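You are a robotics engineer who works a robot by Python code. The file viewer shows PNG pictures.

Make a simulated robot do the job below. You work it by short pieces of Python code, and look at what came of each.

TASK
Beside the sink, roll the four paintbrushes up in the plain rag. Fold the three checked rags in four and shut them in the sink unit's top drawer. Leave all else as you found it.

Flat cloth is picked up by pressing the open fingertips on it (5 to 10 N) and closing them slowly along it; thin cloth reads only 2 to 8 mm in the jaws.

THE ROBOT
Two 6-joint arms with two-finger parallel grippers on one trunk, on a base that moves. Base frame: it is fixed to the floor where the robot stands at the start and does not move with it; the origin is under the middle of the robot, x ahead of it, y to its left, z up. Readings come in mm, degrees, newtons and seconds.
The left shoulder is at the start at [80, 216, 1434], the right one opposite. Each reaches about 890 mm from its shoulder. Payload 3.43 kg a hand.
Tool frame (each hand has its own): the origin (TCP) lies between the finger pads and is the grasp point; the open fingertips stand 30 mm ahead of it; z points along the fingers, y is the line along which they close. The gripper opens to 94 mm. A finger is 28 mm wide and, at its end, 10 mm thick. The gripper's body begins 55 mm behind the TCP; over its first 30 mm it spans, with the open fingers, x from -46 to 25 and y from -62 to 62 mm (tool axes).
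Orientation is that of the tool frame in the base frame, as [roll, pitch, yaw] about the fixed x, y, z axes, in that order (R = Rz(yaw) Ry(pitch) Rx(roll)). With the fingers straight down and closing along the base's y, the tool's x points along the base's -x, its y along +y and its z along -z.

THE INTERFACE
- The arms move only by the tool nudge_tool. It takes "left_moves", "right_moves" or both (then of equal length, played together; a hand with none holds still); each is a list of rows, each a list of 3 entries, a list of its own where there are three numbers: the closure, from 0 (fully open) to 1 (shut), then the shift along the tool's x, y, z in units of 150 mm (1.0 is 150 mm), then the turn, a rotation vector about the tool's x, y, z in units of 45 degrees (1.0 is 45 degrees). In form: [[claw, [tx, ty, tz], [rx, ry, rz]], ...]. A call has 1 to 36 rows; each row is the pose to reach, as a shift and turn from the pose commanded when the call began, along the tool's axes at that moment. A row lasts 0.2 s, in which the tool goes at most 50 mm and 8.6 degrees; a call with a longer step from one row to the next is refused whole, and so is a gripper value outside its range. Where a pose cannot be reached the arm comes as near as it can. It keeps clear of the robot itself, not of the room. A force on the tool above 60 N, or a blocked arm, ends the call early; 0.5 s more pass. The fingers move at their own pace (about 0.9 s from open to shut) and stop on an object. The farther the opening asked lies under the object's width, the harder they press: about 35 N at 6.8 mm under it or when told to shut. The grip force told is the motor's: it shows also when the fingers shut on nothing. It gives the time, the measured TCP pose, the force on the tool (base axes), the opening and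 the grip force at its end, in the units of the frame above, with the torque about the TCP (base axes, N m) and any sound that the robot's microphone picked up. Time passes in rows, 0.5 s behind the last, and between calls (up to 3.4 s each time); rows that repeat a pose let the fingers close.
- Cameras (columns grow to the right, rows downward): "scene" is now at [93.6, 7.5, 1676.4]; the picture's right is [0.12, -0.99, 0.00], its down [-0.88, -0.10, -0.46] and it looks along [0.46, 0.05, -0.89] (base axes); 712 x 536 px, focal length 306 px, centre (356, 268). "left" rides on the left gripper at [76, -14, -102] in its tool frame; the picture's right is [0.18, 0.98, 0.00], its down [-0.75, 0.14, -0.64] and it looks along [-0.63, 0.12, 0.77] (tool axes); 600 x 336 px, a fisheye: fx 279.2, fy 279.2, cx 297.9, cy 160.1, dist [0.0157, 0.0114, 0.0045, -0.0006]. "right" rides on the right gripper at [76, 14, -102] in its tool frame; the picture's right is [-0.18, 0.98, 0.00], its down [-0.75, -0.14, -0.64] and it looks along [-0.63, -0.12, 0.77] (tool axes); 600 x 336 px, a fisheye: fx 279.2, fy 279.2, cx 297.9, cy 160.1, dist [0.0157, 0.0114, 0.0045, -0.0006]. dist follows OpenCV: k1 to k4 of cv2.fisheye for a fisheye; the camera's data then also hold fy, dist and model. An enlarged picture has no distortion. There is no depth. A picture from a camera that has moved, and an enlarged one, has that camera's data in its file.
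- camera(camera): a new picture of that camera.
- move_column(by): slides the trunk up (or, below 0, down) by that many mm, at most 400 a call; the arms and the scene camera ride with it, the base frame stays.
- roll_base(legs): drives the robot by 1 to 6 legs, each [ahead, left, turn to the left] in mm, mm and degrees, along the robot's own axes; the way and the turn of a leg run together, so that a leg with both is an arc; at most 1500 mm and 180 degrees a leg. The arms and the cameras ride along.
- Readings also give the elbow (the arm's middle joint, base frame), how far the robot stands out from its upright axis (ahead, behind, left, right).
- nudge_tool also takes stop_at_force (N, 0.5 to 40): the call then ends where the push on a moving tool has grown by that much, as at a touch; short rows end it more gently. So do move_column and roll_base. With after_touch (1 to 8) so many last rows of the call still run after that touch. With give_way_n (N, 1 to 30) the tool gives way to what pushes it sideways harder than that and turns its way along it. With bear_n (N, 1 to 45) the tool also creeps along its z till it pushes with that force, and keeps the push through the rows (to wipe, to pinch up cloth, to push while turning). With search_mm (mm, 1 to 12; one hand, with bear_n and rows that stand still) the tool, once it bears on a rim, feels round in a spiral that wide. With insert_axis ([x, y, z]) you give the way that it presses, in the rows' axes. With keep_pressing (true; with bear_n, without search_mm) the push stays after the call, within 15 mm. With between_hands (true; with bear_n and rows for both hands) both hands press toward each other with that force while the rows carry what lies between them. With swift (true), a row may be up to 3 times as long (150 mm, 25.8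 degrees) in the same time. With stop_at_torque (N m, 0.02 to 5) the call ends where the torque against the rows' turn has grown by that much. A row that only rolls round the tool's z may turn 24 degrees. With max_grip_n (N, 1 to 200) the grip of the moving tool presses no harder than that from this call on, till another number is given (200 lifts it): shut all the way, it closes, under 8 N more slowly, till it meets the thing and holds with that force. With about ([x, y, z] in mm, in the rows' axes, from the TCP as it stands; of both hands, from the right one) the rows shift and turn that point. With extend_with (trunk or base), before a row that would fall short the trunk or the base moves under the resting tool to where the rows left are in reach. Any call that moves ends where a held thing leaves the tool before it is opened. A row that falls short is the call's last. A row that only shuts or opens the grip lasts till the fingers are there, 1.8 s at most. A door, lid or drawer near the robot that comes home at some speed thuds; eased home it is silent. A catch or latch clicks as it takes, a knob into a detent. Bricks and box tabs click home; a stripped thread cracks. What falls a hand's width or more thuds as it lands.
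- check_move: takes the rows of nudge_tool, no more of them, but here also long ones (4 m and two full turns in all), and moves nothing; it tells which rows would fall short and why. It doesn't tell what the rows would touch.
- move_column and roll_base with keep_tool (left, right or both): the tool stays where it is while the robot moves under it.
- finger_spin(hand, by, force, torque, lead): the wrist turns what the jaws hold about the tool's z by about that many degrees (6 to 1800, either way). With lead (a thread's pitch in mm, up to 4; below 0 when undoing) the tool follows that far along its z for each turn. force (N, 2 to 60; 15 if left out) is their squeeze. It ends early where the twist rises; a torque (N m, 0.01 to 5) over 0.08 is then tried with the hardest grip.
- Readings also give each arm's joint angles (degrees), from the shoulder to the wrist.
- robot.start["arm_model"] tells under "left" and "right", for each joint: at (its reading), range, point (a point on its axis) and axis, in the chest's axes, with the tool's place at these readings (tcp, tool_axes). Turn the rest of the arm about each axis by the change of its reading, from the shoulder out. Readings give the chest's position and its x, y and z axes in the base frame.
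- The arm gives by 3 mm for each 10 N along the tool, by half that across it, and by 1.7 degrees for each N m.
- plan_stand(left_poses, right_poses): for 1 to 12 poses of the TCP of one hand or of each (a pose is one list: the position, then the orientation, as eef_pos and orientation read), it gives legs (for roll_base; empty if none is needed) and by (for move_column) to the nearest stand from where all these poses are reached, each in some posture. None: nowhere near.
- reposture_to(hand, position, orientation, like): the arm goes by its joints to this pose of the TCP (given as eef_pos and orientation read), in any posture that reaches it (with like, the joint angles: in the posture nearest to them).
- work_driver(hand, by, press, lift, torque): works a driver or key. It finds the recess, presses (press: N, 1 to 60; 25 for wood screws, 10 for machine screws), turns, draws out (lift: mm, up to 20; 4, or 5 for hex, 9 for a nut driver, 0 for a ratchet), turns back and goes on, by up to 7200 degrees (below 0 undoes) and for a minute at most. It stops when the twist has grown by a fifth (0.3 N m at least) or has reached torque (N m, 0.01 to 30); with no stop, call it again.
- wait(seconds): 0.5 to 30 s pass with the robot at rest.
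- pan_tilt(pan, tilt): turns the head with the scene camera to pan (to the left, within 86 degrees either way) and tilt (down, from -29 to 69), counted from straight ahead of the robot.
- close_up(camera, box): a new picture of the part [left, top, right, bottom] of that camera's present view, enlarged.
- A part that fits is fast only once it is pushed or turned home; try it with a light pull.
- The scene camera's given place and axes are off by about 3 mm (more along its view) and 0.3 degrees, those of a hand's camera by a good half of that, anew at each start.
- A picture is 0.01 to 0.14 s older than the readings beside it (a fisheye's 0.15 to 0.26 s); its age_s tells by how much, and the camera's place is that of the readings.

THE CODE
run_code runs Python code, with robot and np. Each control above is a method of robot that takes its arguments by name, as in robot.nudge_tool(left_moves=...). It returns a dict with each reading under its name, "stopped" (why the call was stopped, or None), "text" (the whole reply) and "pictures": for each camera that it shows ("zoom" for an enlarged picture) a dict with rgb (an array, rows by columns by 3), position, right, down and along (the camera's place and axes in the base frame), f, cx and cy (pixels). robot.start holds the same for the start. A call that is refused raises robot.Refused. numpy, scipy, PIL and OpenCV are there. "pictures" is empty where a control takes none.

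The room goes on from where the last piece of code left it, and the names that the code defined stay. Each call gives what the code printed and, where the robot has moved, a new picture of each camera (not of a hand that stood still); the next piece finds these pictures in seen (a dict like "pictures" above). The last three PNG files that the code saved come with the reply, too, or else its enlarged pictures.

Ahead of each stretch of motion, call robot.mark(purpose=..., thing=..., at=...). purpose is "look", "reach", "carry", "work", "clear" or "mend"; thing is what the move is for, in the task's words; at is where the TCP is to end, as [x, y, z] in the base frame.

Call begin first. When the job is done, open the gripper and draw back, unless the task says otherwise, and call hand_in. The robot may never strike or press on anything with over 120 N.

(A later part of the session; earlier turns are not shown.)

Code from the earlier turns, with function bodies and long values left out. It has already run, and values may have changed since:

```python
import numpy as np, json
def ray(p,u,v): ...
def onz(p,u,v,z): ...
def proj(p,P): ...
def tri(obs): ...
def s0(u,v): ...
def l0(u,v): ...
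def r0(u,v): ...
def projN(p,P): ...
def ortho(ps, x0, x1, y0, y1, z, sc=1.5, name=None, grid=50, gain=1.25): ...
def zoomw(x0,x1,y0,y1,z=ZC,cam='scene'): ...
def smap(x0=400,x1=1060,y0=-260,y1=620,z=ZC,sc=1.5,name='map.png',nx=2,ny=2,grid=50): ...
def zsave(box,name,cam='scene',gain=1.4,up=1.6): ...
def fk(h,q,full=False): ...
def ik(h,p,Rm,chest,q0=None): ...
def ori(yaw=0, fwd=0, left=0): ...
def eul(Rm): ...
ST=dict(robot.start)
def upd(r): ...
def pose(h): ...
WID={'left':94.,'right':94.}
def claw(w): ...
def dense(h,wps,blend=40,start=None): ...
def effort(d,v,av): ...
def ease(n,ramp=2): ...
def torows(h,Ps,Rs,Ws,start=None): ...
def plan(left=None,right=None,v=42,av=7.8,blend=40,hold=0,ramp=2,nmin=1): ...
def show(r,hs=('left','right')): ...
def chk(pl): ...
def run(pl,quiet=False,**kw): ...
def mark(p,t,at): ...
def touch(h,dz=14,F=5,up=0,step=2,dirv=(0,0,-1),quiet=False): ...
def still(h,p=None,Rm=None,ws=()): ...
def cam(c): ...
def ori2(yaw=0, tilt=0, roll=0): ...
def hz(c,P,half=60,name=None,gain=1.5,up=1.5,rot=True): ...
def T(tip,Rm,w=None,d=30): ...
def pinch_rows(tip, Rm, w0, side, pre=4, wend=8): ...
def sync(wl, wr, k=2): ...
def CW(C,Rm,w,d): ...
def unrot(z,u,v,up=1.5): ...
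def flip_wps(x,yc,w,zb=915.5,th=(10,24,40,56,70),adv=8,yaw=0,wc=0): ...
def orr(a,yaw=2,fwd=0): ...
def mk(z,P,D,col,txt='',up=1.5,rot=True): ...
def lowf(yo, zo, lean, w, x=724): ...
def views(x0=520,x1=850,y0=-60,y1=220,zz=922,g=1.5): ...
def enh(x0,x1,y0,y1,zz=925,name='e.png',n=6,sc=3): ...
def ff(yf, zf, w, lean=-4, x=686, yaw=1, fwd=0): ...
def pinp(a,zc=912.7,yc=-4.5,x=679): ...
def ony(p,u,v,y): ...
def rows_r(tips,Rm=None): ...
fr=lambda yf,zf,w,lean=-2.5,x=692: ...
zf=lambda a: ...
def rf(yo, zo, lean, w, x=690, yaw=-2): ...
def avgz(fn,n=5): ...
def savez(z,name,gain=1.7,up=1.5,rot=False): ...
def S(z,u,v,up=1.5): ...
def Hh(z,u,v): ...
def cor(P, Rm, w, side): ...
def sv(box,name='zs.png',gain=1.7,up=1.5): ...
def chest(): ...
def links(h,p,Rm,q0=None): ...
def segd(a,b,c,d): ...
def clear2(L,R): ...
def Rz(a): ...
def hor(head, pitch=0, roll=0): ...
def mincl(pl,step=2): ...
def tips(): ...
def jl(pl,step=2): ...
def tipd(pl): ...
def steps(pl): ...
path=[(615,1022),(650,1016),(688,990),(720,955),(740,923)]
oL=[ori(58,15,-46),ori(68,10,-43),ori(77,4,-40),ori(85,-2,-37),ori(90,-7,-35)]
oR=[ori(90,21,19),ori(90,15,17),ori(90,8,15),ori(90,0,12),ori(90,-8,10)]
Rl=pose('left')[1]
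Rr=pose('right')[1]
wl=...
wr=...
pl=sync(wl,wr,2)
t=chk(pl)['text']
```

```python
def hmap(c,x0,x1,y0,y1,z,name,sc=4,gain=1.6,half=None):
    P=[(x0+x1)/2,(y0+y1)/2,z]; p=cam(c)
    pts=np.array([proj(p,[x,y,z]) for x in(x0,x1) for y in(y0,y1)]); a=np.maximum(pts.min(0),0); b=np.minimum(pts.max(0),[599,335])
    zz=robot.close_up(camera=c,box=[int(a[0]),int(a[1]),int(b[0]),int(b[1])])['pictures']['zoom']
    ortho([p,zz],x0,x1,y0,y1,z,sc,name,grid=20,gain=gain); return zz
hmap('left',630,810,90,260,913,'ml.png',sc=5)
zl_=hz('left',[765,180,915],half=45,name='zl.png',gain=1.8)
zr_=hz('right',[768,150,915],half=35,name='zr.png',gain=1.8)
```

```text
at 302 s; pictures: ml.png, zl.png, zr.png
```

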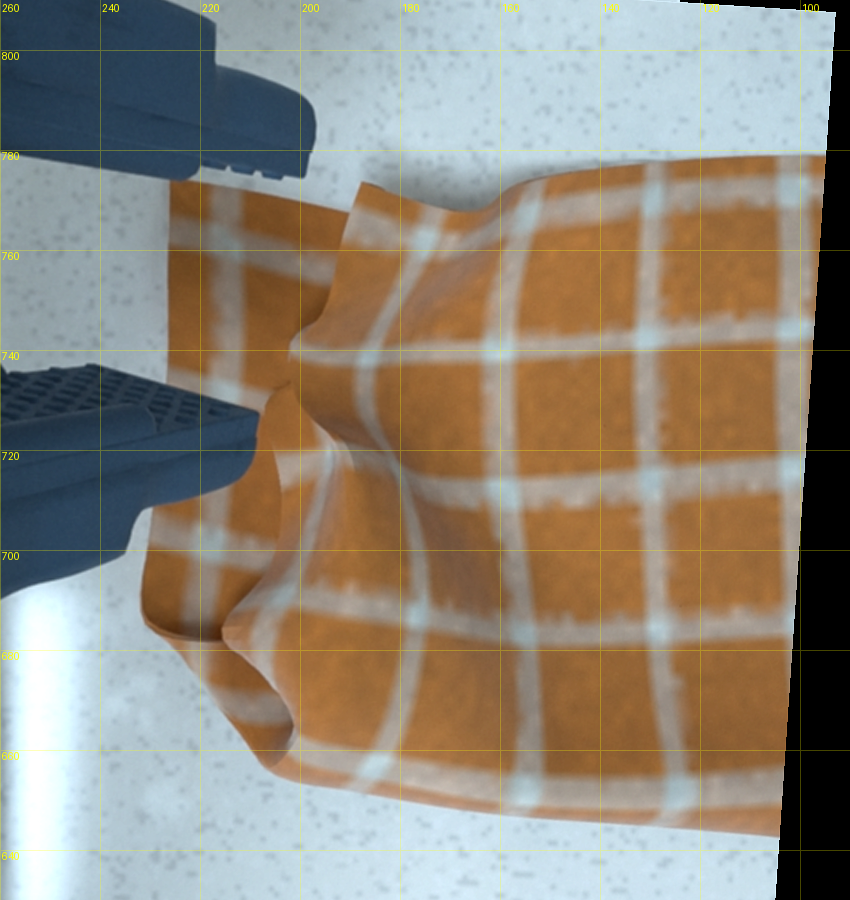

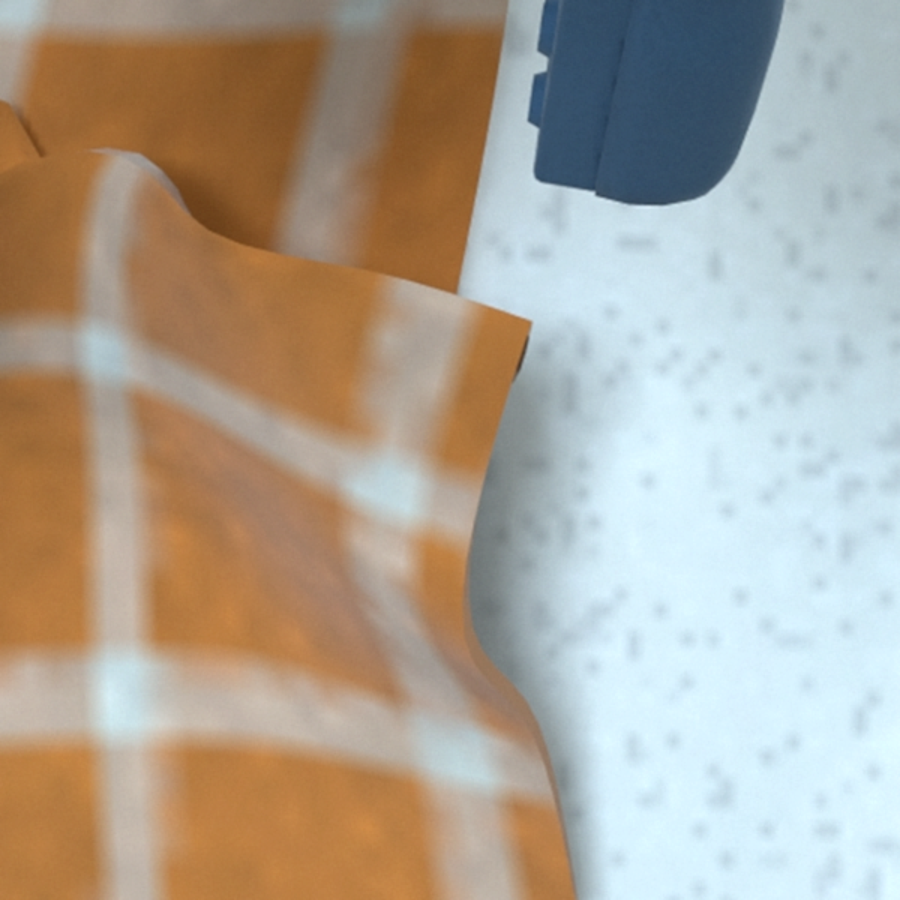

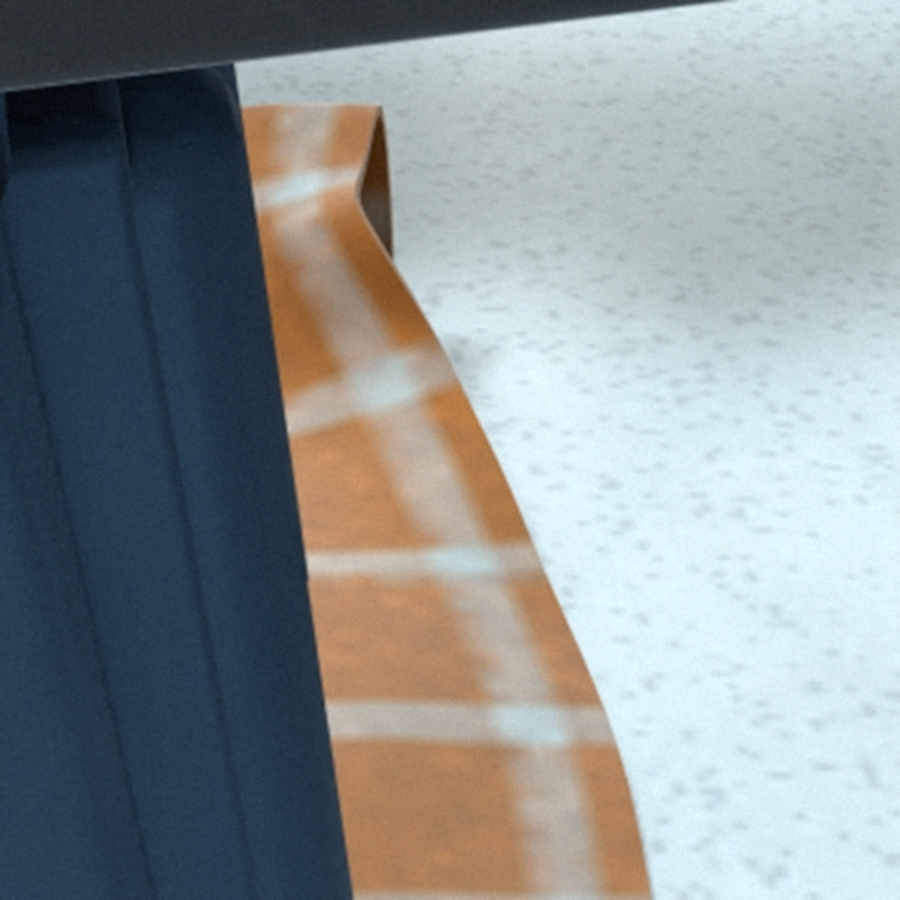

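```python
def pin2(x,yc,zc,a,w=88,yaw=90):
    Rm=ori(yaw,0,a); s=np.sign(a); return T([x,yc+s*14*np.cos(np.radians(a)),zc+14*abs(np.sin(np.radians(a)))],Rm,w)
RL0=orr(-2,yaw=-2)
wl=[T([735,215,972],ori(40,4,-16),36),cor([718,223,945],RL0,39,+1)]
wr=[T([725,25,965],ori(90,4,32),70),pin2(709,72,935,40),pin2(709,74,912.3,40)]
pl=plan(left=wl,right=wr,v=22,av=7.8,blend=20); t=chk(pl)['text']; print(len(pl['left'][0]),t,mincl(pl,4)[0])
if 'every row' in t:
    mark('reach','orange checked rag',list(wl[-1][0]))
    r=run(pl)
    hmap('left',640,810,130,270,913,'ml.png',sc=5)
    zl_=hz('left',[735,205,915],half=70,name='zl.png',gain=1.8)
```

```text
13 every row is in reach [209, 157, 102, 78, 78]
 left: p=[717.8 204.9 975.6] z_axis=[  -0.   -3. -100.] y_axis=[  4. 100.  -3.] F=[1.0, 0.7, -0.5] w=39.8 g=0.0 q=[ -12.   25.    0.   83.    2. -107.   10.]
 right: p=[709.1  65.4 944.2] z_axis=[  0.  64. -77.] y_axis=[-100.    0.   -0.] F=[-1.0, 0.9, 0.9] w=85.8 g=0.1 q=[ -6.  20.   0.  75.  39. -90. -82.]
  > left joints allow a turn about the tool's z of: [180.0, -160.0]
  > right joints allow a turn about the tool's z of: [250.0, -90.0]
at 305 s; pictures: scene, right, left, ml.png, zl.png
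```

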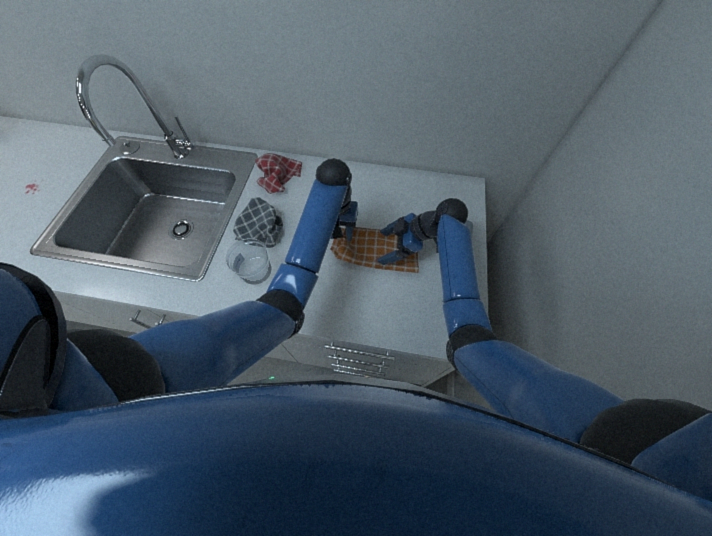

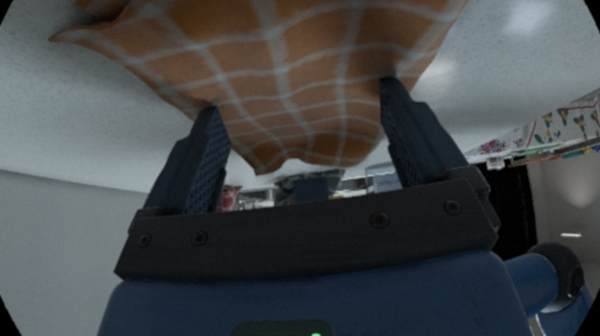

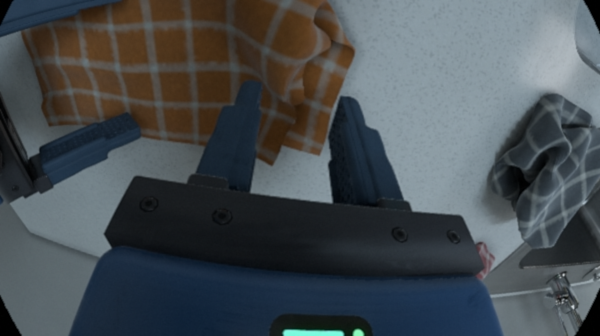

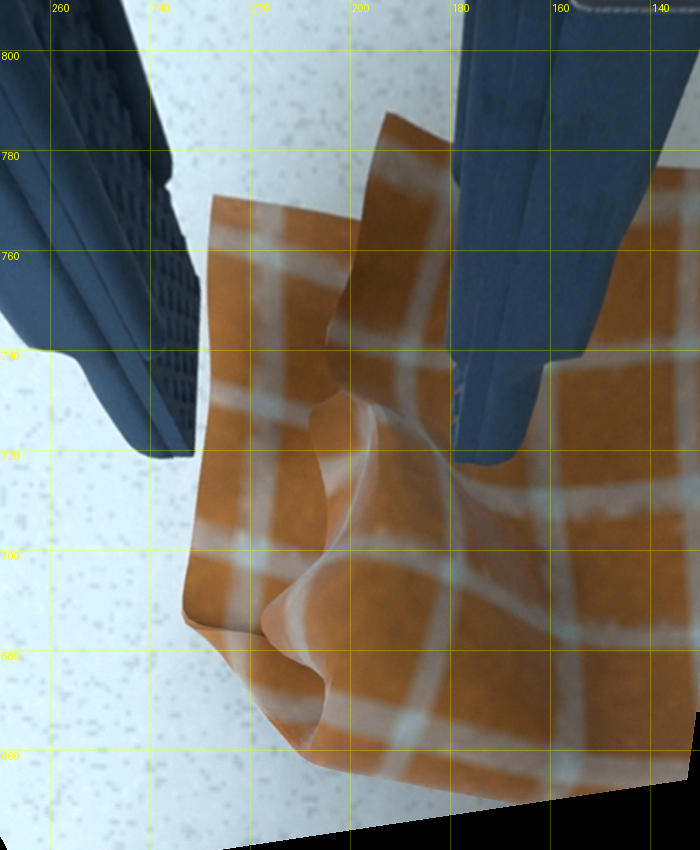

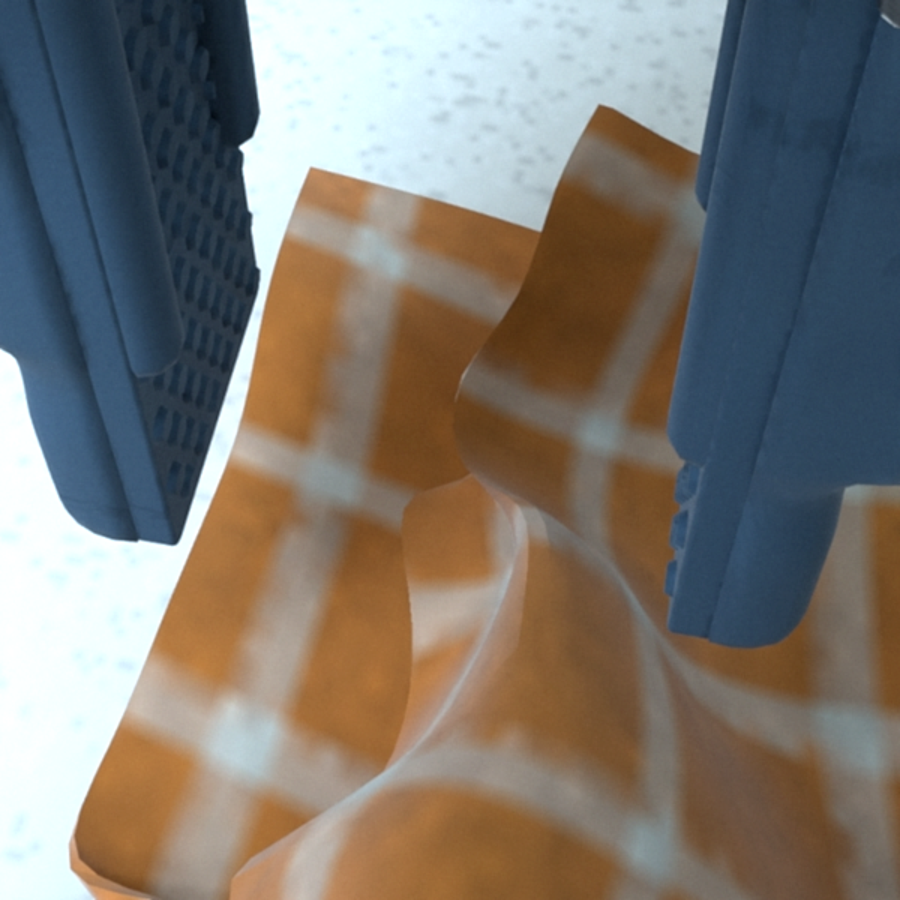

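```python
WID['left']=39
W=[cor([718,y,z],RL0,w,-1) for y,z,w in((194,941,31),(198,935,26),(198,927,25),(198.5,920,25),(199,915.5,25))]
pr=pin2(709,74,911.6,40)[0]; Rr=ori(90,0,40)
mark('reach','orange checked rag',list(W[-1][0]))
r=run({'left':([a[0] for a in W],[RL0]*5,[float(a[2]) for a in W]),'right':([pr]*5,[Rr]*5,[86.]*5)},quiet=True)
tip=pose('left')[0]+30*pose('left')[1][:,2]
r=run({'left':pinch_rows(tip,RL0,25,-1,pre=3,wend=8)},bear_n=6); show(r,('right',))
zl_=hz('left',[718,205,920],half=90,name='zl.png',gain=1.8)
```

```text
left: p=[718.2 204.  943.5] z_axis=[   0.   -3. -100.] y_axis=[  3. 100.  -3.] F=[-1.6, 0.5, 5.4] w=0.1 g=1.4 q=[ -12.   24.    0.   78.    2. -102.   11.]
  > left joints allow a turn about the tool's z of: [180.0, -160.0]
 right: p=[708.6  65.1 944.1] z_axis=[ -0.  65. -76.] y_axis=[-100.   -0.    0.] F=[-1.5, 0.8, 3.0] w=85.8 g=0.7 q=[ -6.  21.   0.  75.  40. -90. -82.]
  > left joints allow a turn about the tool's z of: [180.0, -160.0]
at 313 s; pictures: scene, left, zl.png
```

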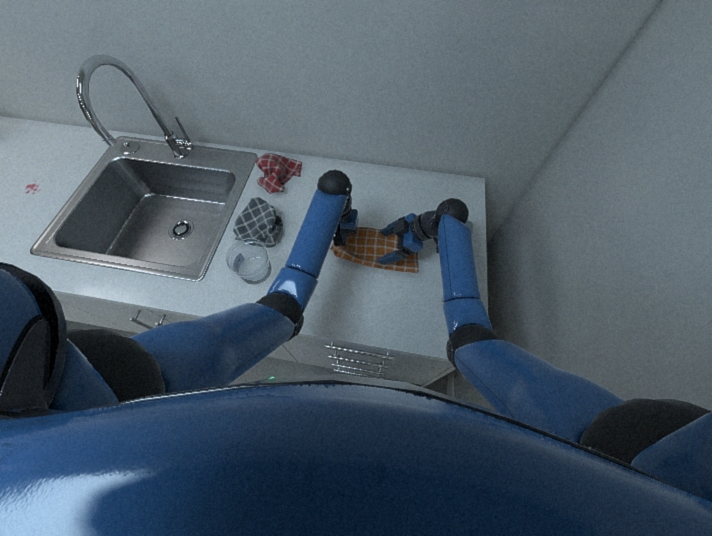

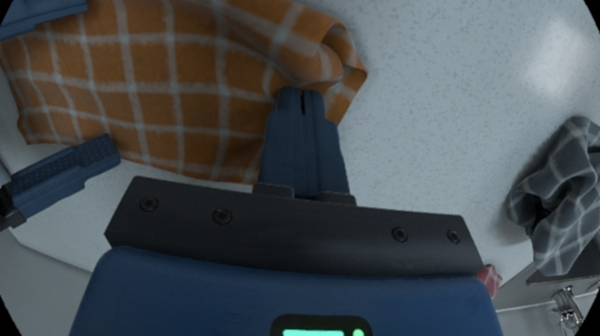

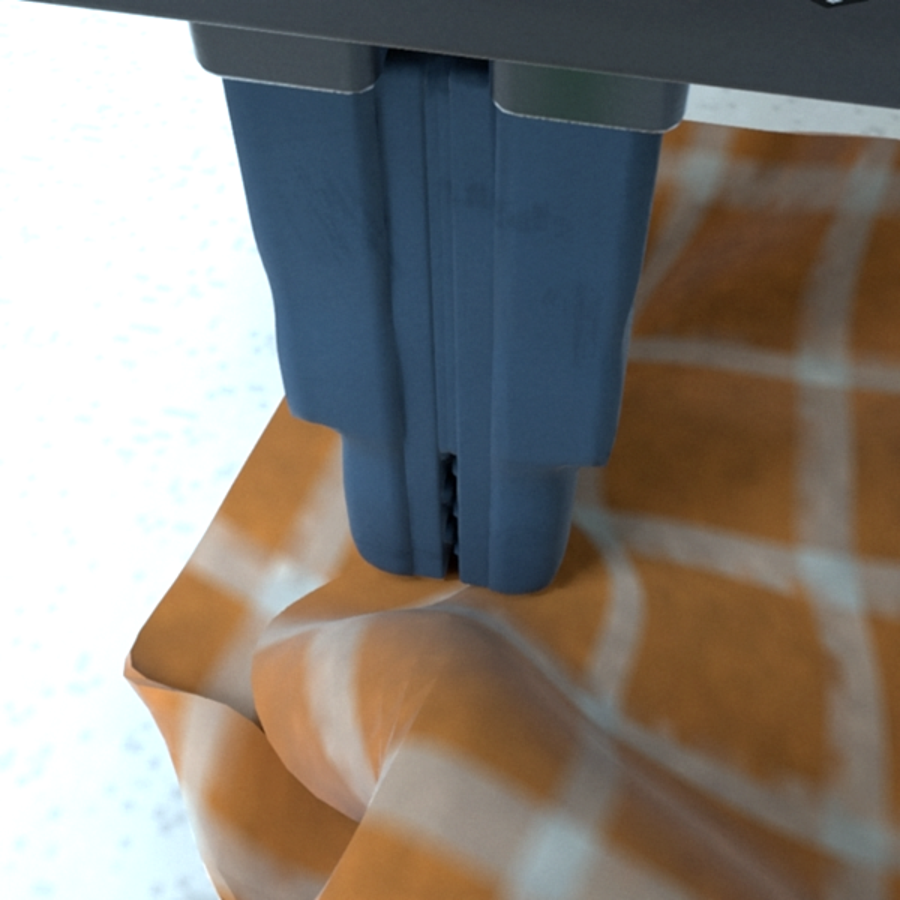

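```python
RL1=orr(-6.5,yaw=-2)
W=[cor([718,198,916],orr(-3,yaw=-2),12,-1),cor([718,197,917.5],orr(-5,yaw=-2),22,-1),cor([718,196.5,917.5],RL1,27,-1),cor([718,196.5,917],RL1,27,-1),cor([718,196.5,915.5],RL1,27,-1)]
mark('mend','orange checked rag',list(W[-1][0]))
r=run({'left':([a[0] for a in W],[a[1] for a in W],[float(a[2]) for a in W])},quiet=True)
tip=tips()[0]; print(ST['left_grip_width'])
r=run({'left':pinch_rows(tip,RL1,27,-1,pre=3,wend=8)},bear_n=6)
zl_=hz('left',[718,205,920],half=90,name='zl.png',gain=1.8)
```

```text
27.0
 left: p=[718.1 203.3 942.9] z_axis=[  0. -12. -99.] y_axis=[  3.  99. -12.] F=[0.2, -0.8, 6.2] w=0.0 g=12.0 q=[ -10.   23.    0.   79.    7. -101.   10.]
  > left joints allow a turn about the tool's z of: [180.0, -160.0]
at 316 s; pictures: scene, left, zl.png
```

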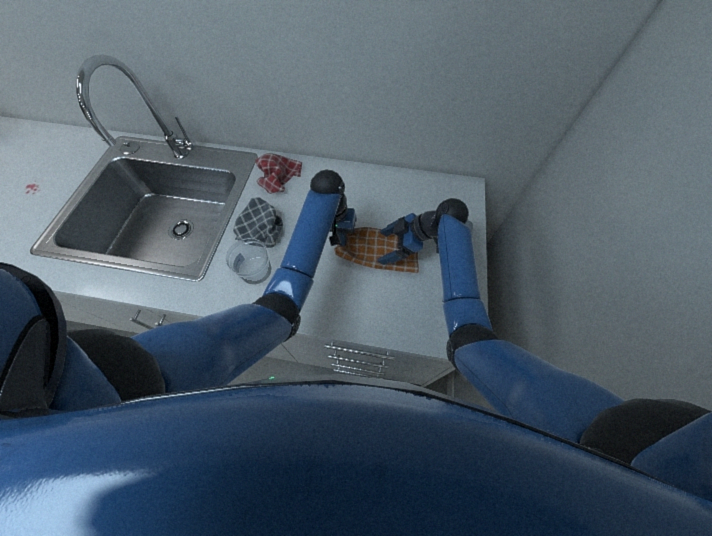

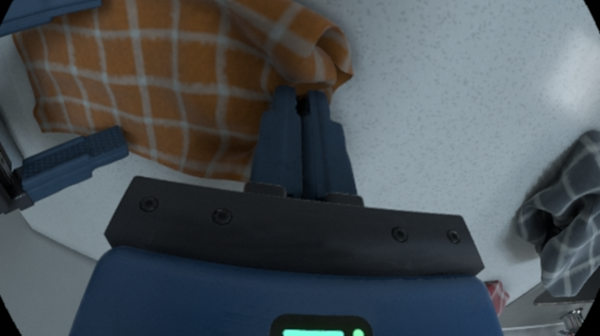

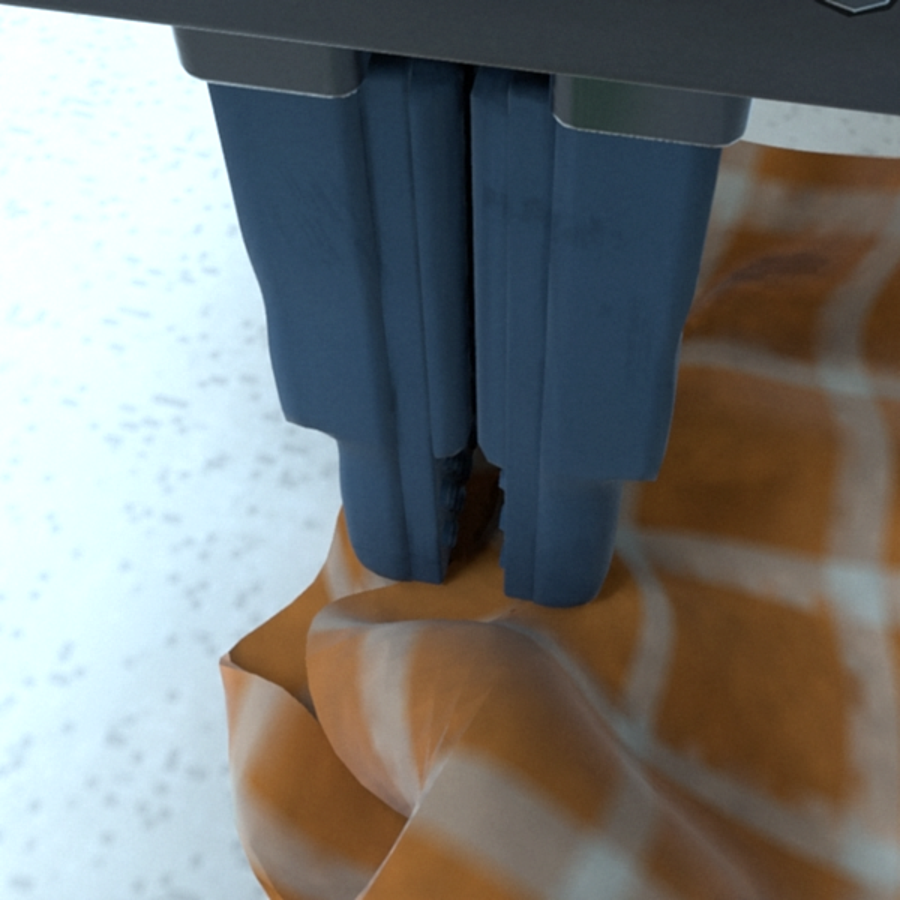

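```python
zl_=hz('left',[718,185,915],half=130,name='zl.png',gain=1.8)
hmap('left',630,810,80,260,914,'ml.png',sc=5)
zr_=hz('right',[718,180,915],half=70,name='zr.png',gain=2.2)
```

```text
at 317 s; pictures: zl.png, ml.png, zr.png
```

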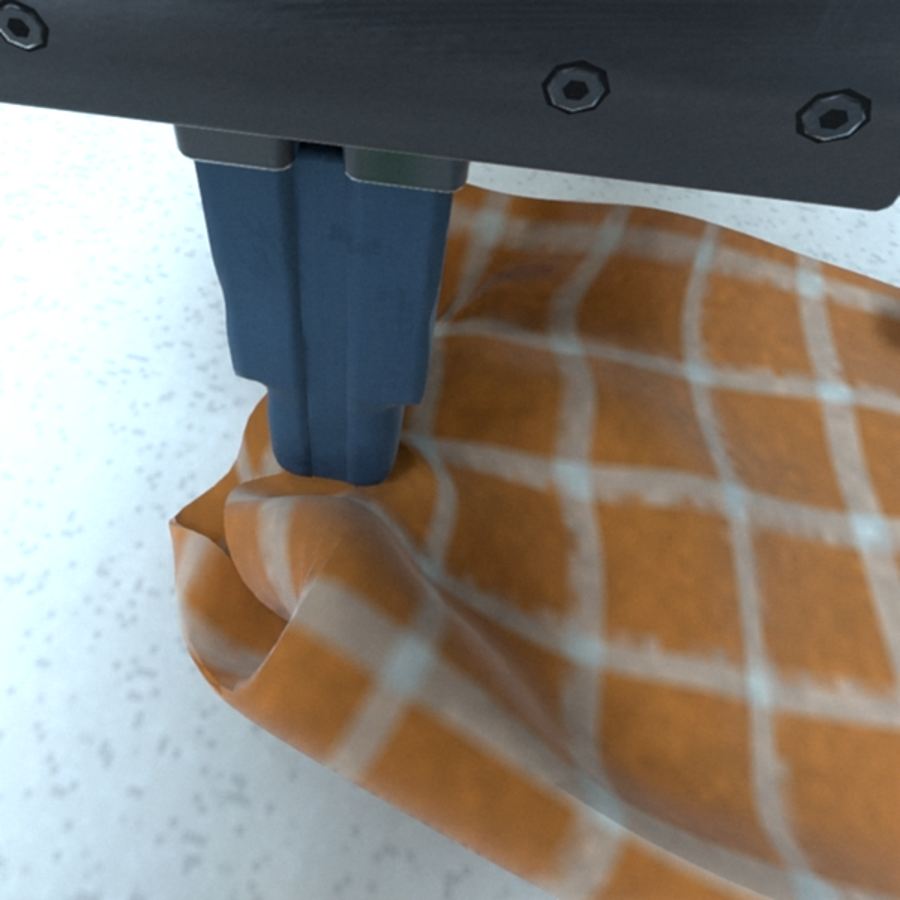

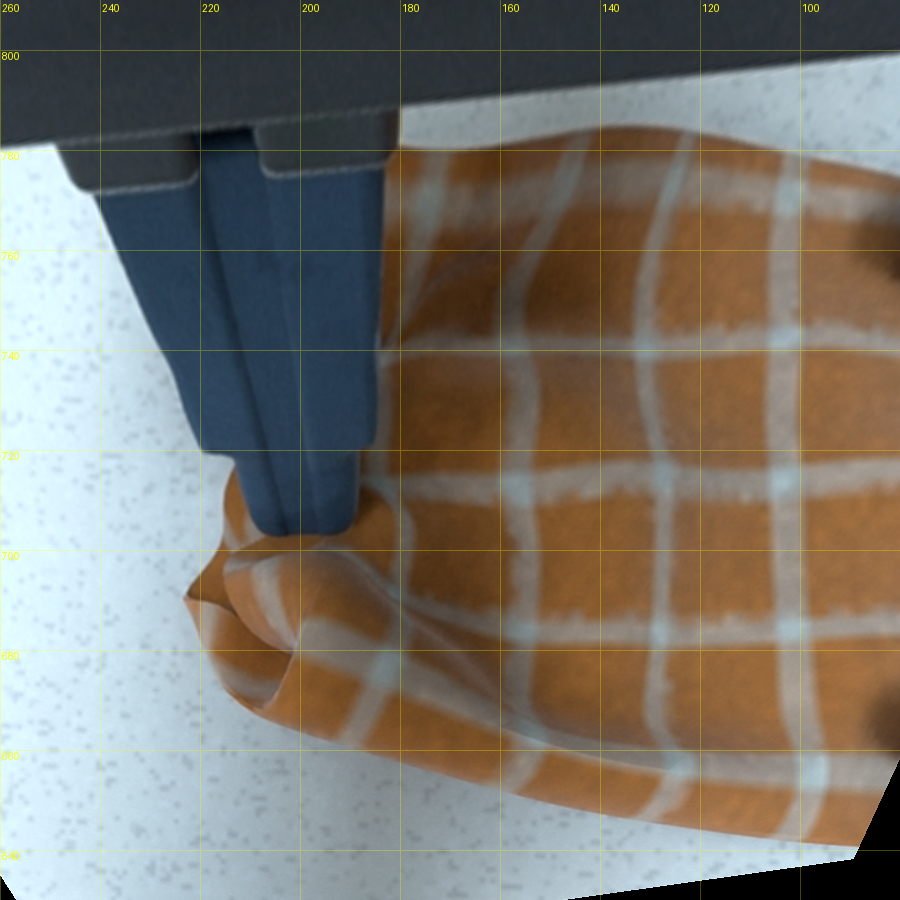

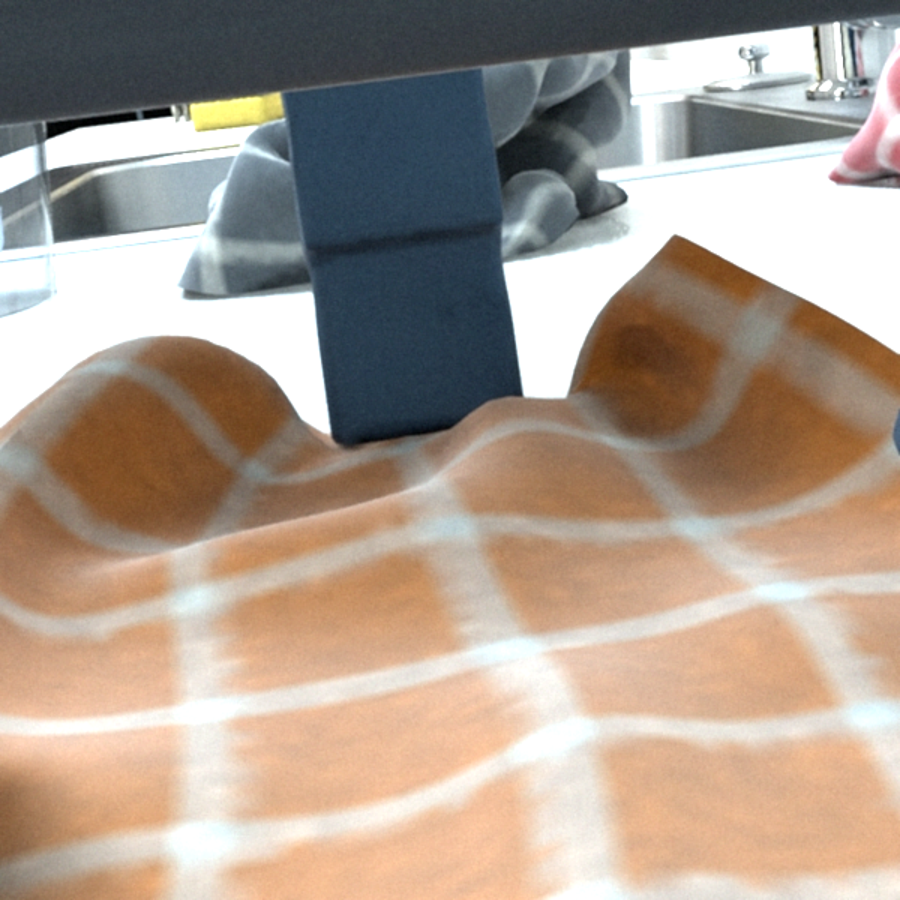

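```python
RV=orr(0,yaw=-1)
wl=[T([718,200,926],RL1,4),T([712,175,945],orr(-3,yaw=-1),26),T([703,112,936],RV,36),T([702,106,916.5],RV,36)]
wr=[T([709,70,937],ori(90,0,40),86),T([712,0,975],ori(90,2,42),70),T([720,-90,1010],ori(90,8,45),45)]
pl=plan(left=wl,right=wr,v=24,av=6,blend=15); t=chk(pl)['text']; print(len(pl['left'][0]),t,mincl(pl,2)[0])
if 'every row' in t:
    mark('reach','orange checked rag',list(wl[-1][0]))
    r=run(pl,quiet=True); print(ST['left_grip_width'])
    r=run({'left':pinch_rows(tips()[0],RV,36,0,pre=3,wend=8)},bear_n=8)
    zl_=hz('left',[702,106,920],half=130,name='zl.png',gain=1.8)
    zr_=hz('right',[702,106,920],half=70,name='zr.png',gain=1.8)
```

```text
10 every row is in reach [78, 97, 100, 104, 119, 125]
36.4
 left: p=[701.8 104.7 942. ] z_axis=[   0.    1. -100.] y_axis=[  2. 100.   1.] F=[-1.0, -1.1, 7.5] w=3.2 g=21.7 q=[ -24.   27.    0.   73.   -0. -100.   23.]
  > left joints allow a turn about the tool's z of: [190.0, -150.0]
at 324 s; pictures: scene, right, left, zl.png, zr.png
```

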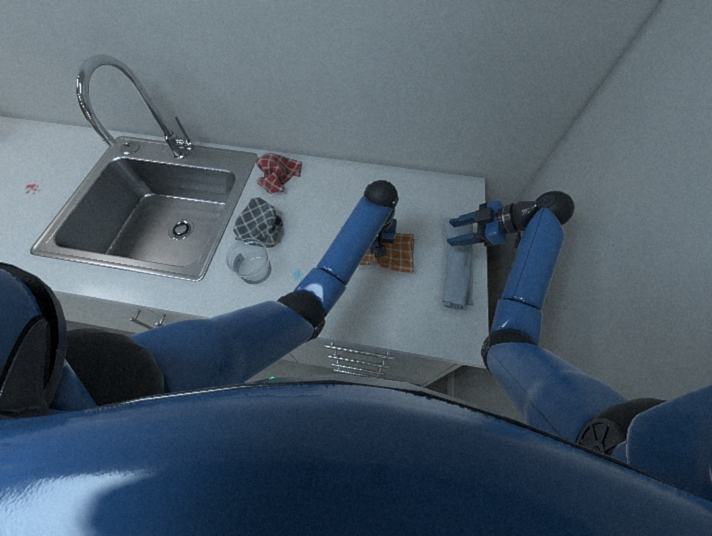

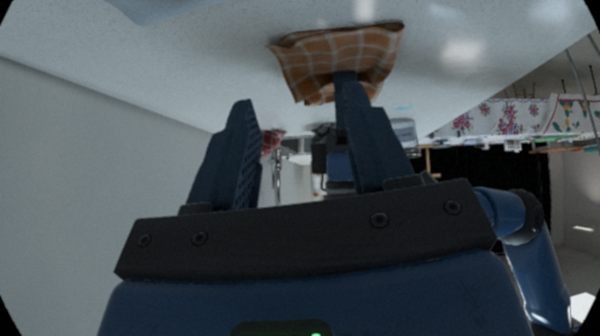

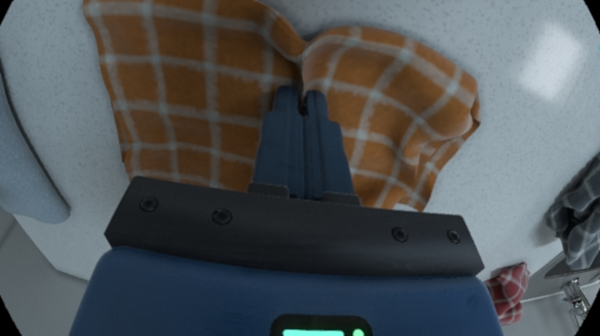

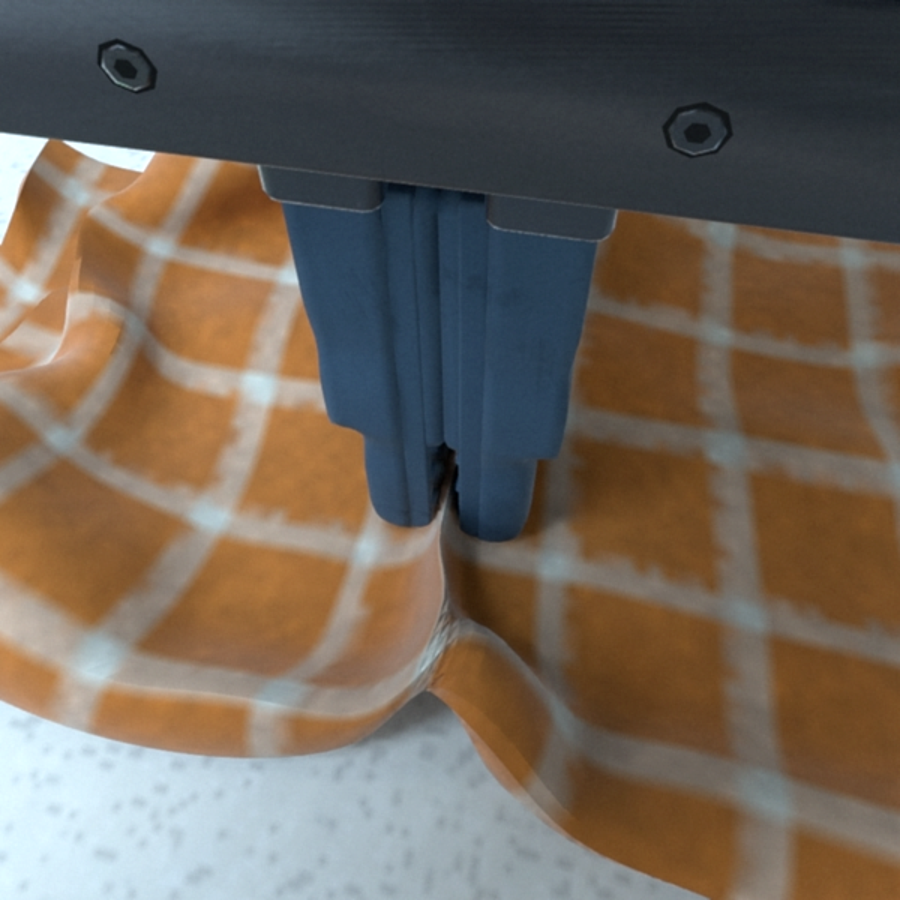

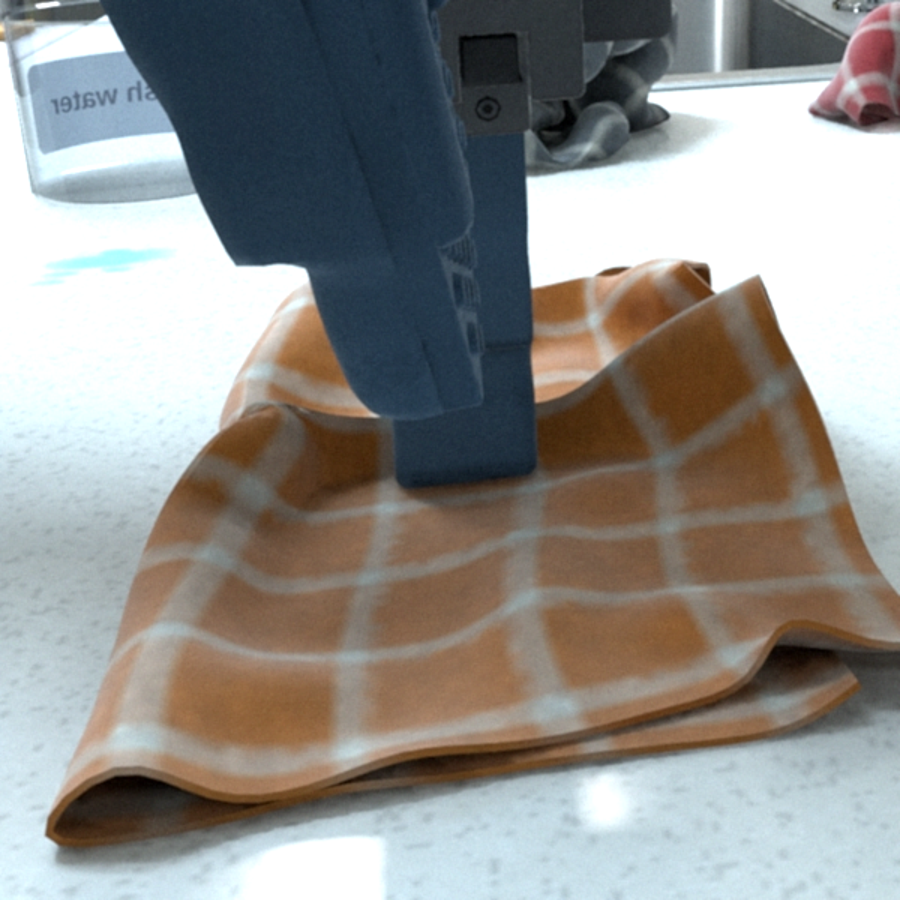

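```python
wl=[T([700,104,950],orr(-3,yaw=-1,fwd=1),0),T([672,85,1010],orr(-14,yaw=-1,fwd=6),0),T([610,40,1045],orr(-30,yaw=-1,fwd=12),0)]
pl=plan(left=wl,v=18,av=5,blend=30,hold=2); t=chk(pl)['text']; print(len(pl['left'][0]),t,mincl(pl,3)[0])
if 'every row' in t:
    mark('work','orange checked rag',list(wl[-1][0]))
    r=run(pl)
    zl_=hz('left',[610,40,1000],half=130,name='zl.png',gain=1.8)
    zr_=hz('right',[610,40,985],half=110,name='zr.png',gain=1.8)
    zs=sv([540,690,-30,110,910,1060],'zs.png')
```

```text
14 every row is in reach [124, 138, 134, 128, 130, 130]
 left: p=[ 603.9   56.7 1066.8] z_axis=[ 20. -49. -85.] y_axis=[  1.  87. -50.] F=[0.1, 0.5, 0.1] w=3.1 g=20.7 q=[ -25.    9.    0.  118.   22. -101.   36.]
  > left joints allow a turn about the tool's z of: [200.0, -130.0]
at 328 s; pictures: scene, left, zl.png, zr.png, zs.png
```

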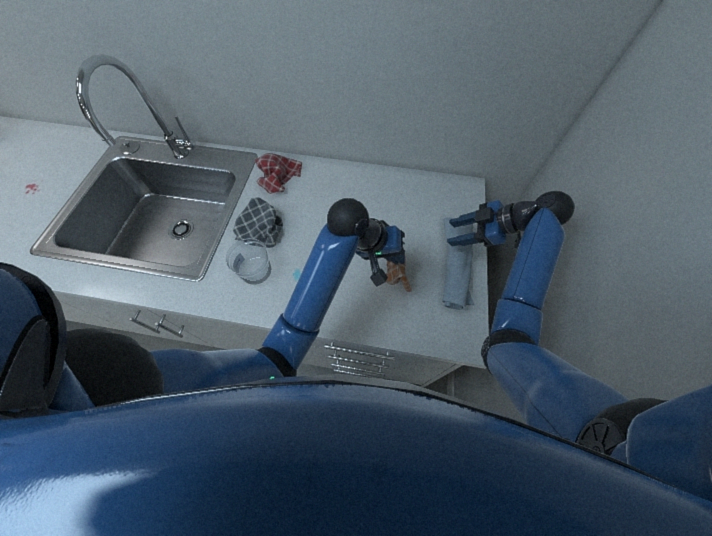

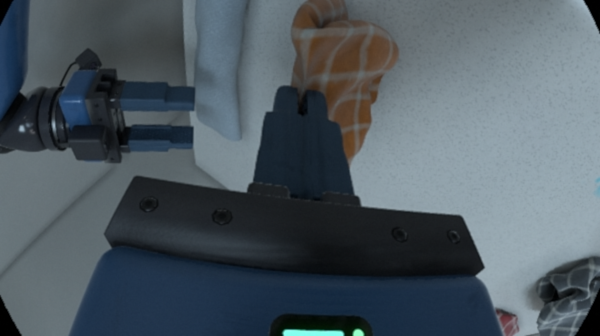

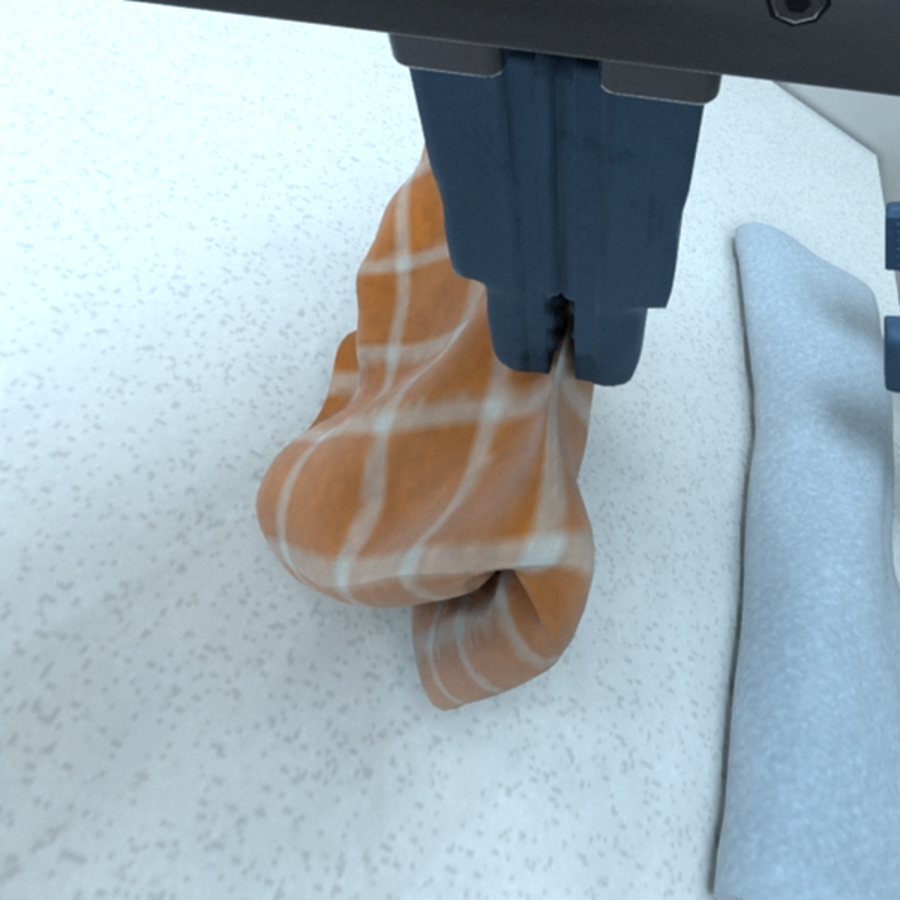

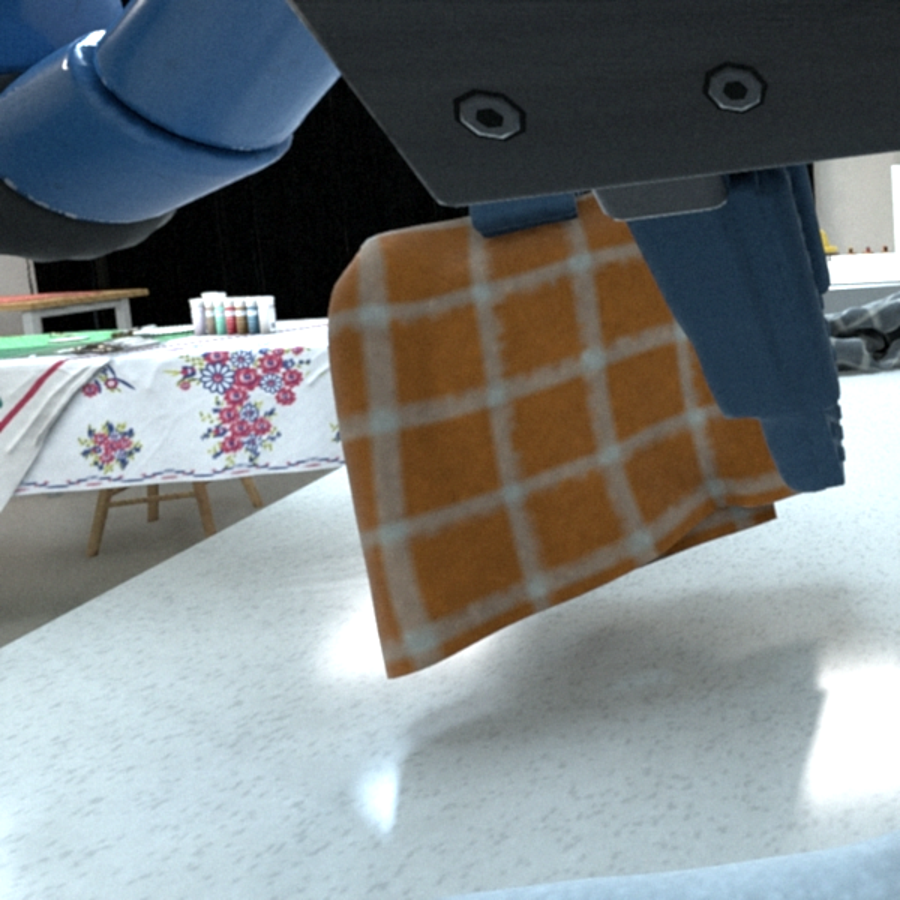

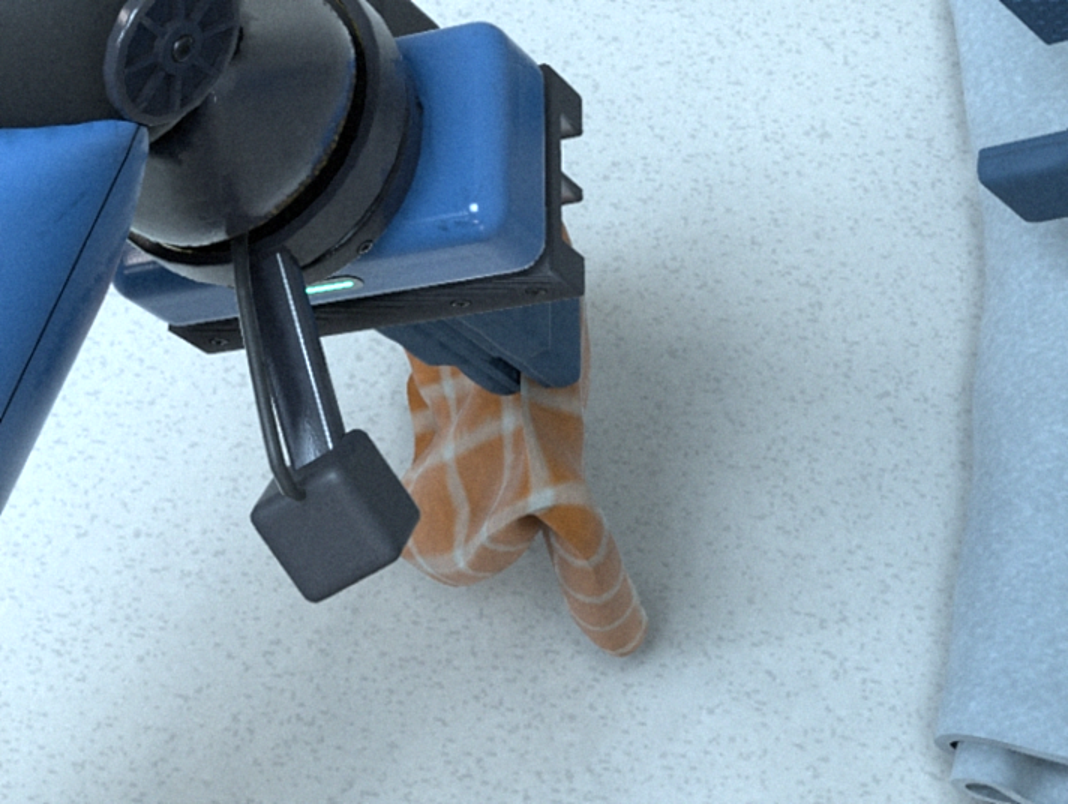

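```python
import inspect
print(tips()); print(WID)
```

```text
[array([ 609.8,   41.9, 1041.4]), array([ 720.8,  -89.6, 1008.7])]
{'left': 0.0, 'right': 45.0}
at 328 s; pictures: none, as the robot has not moved
```

```python
from PIL import Image
def savep(c,name,gain=1.4,up=1.5):
    p=cam(c); im=np.clip(p['rgb'].astype(float)*gain,0,255).astype(np.uint8)
    I=Image.fromarray(im); I=I.resize((int(I.width*up),int(I.height*up)),Image.LANCZOS); I.save(name); return p
ps=savep('scene','s.png'); pr=savep('right','r.png',1.3,2); pl_=savep('left','l.png',1.3,2)
```

```text
at 328 s; pictures: s.png, r.png, l.png
```

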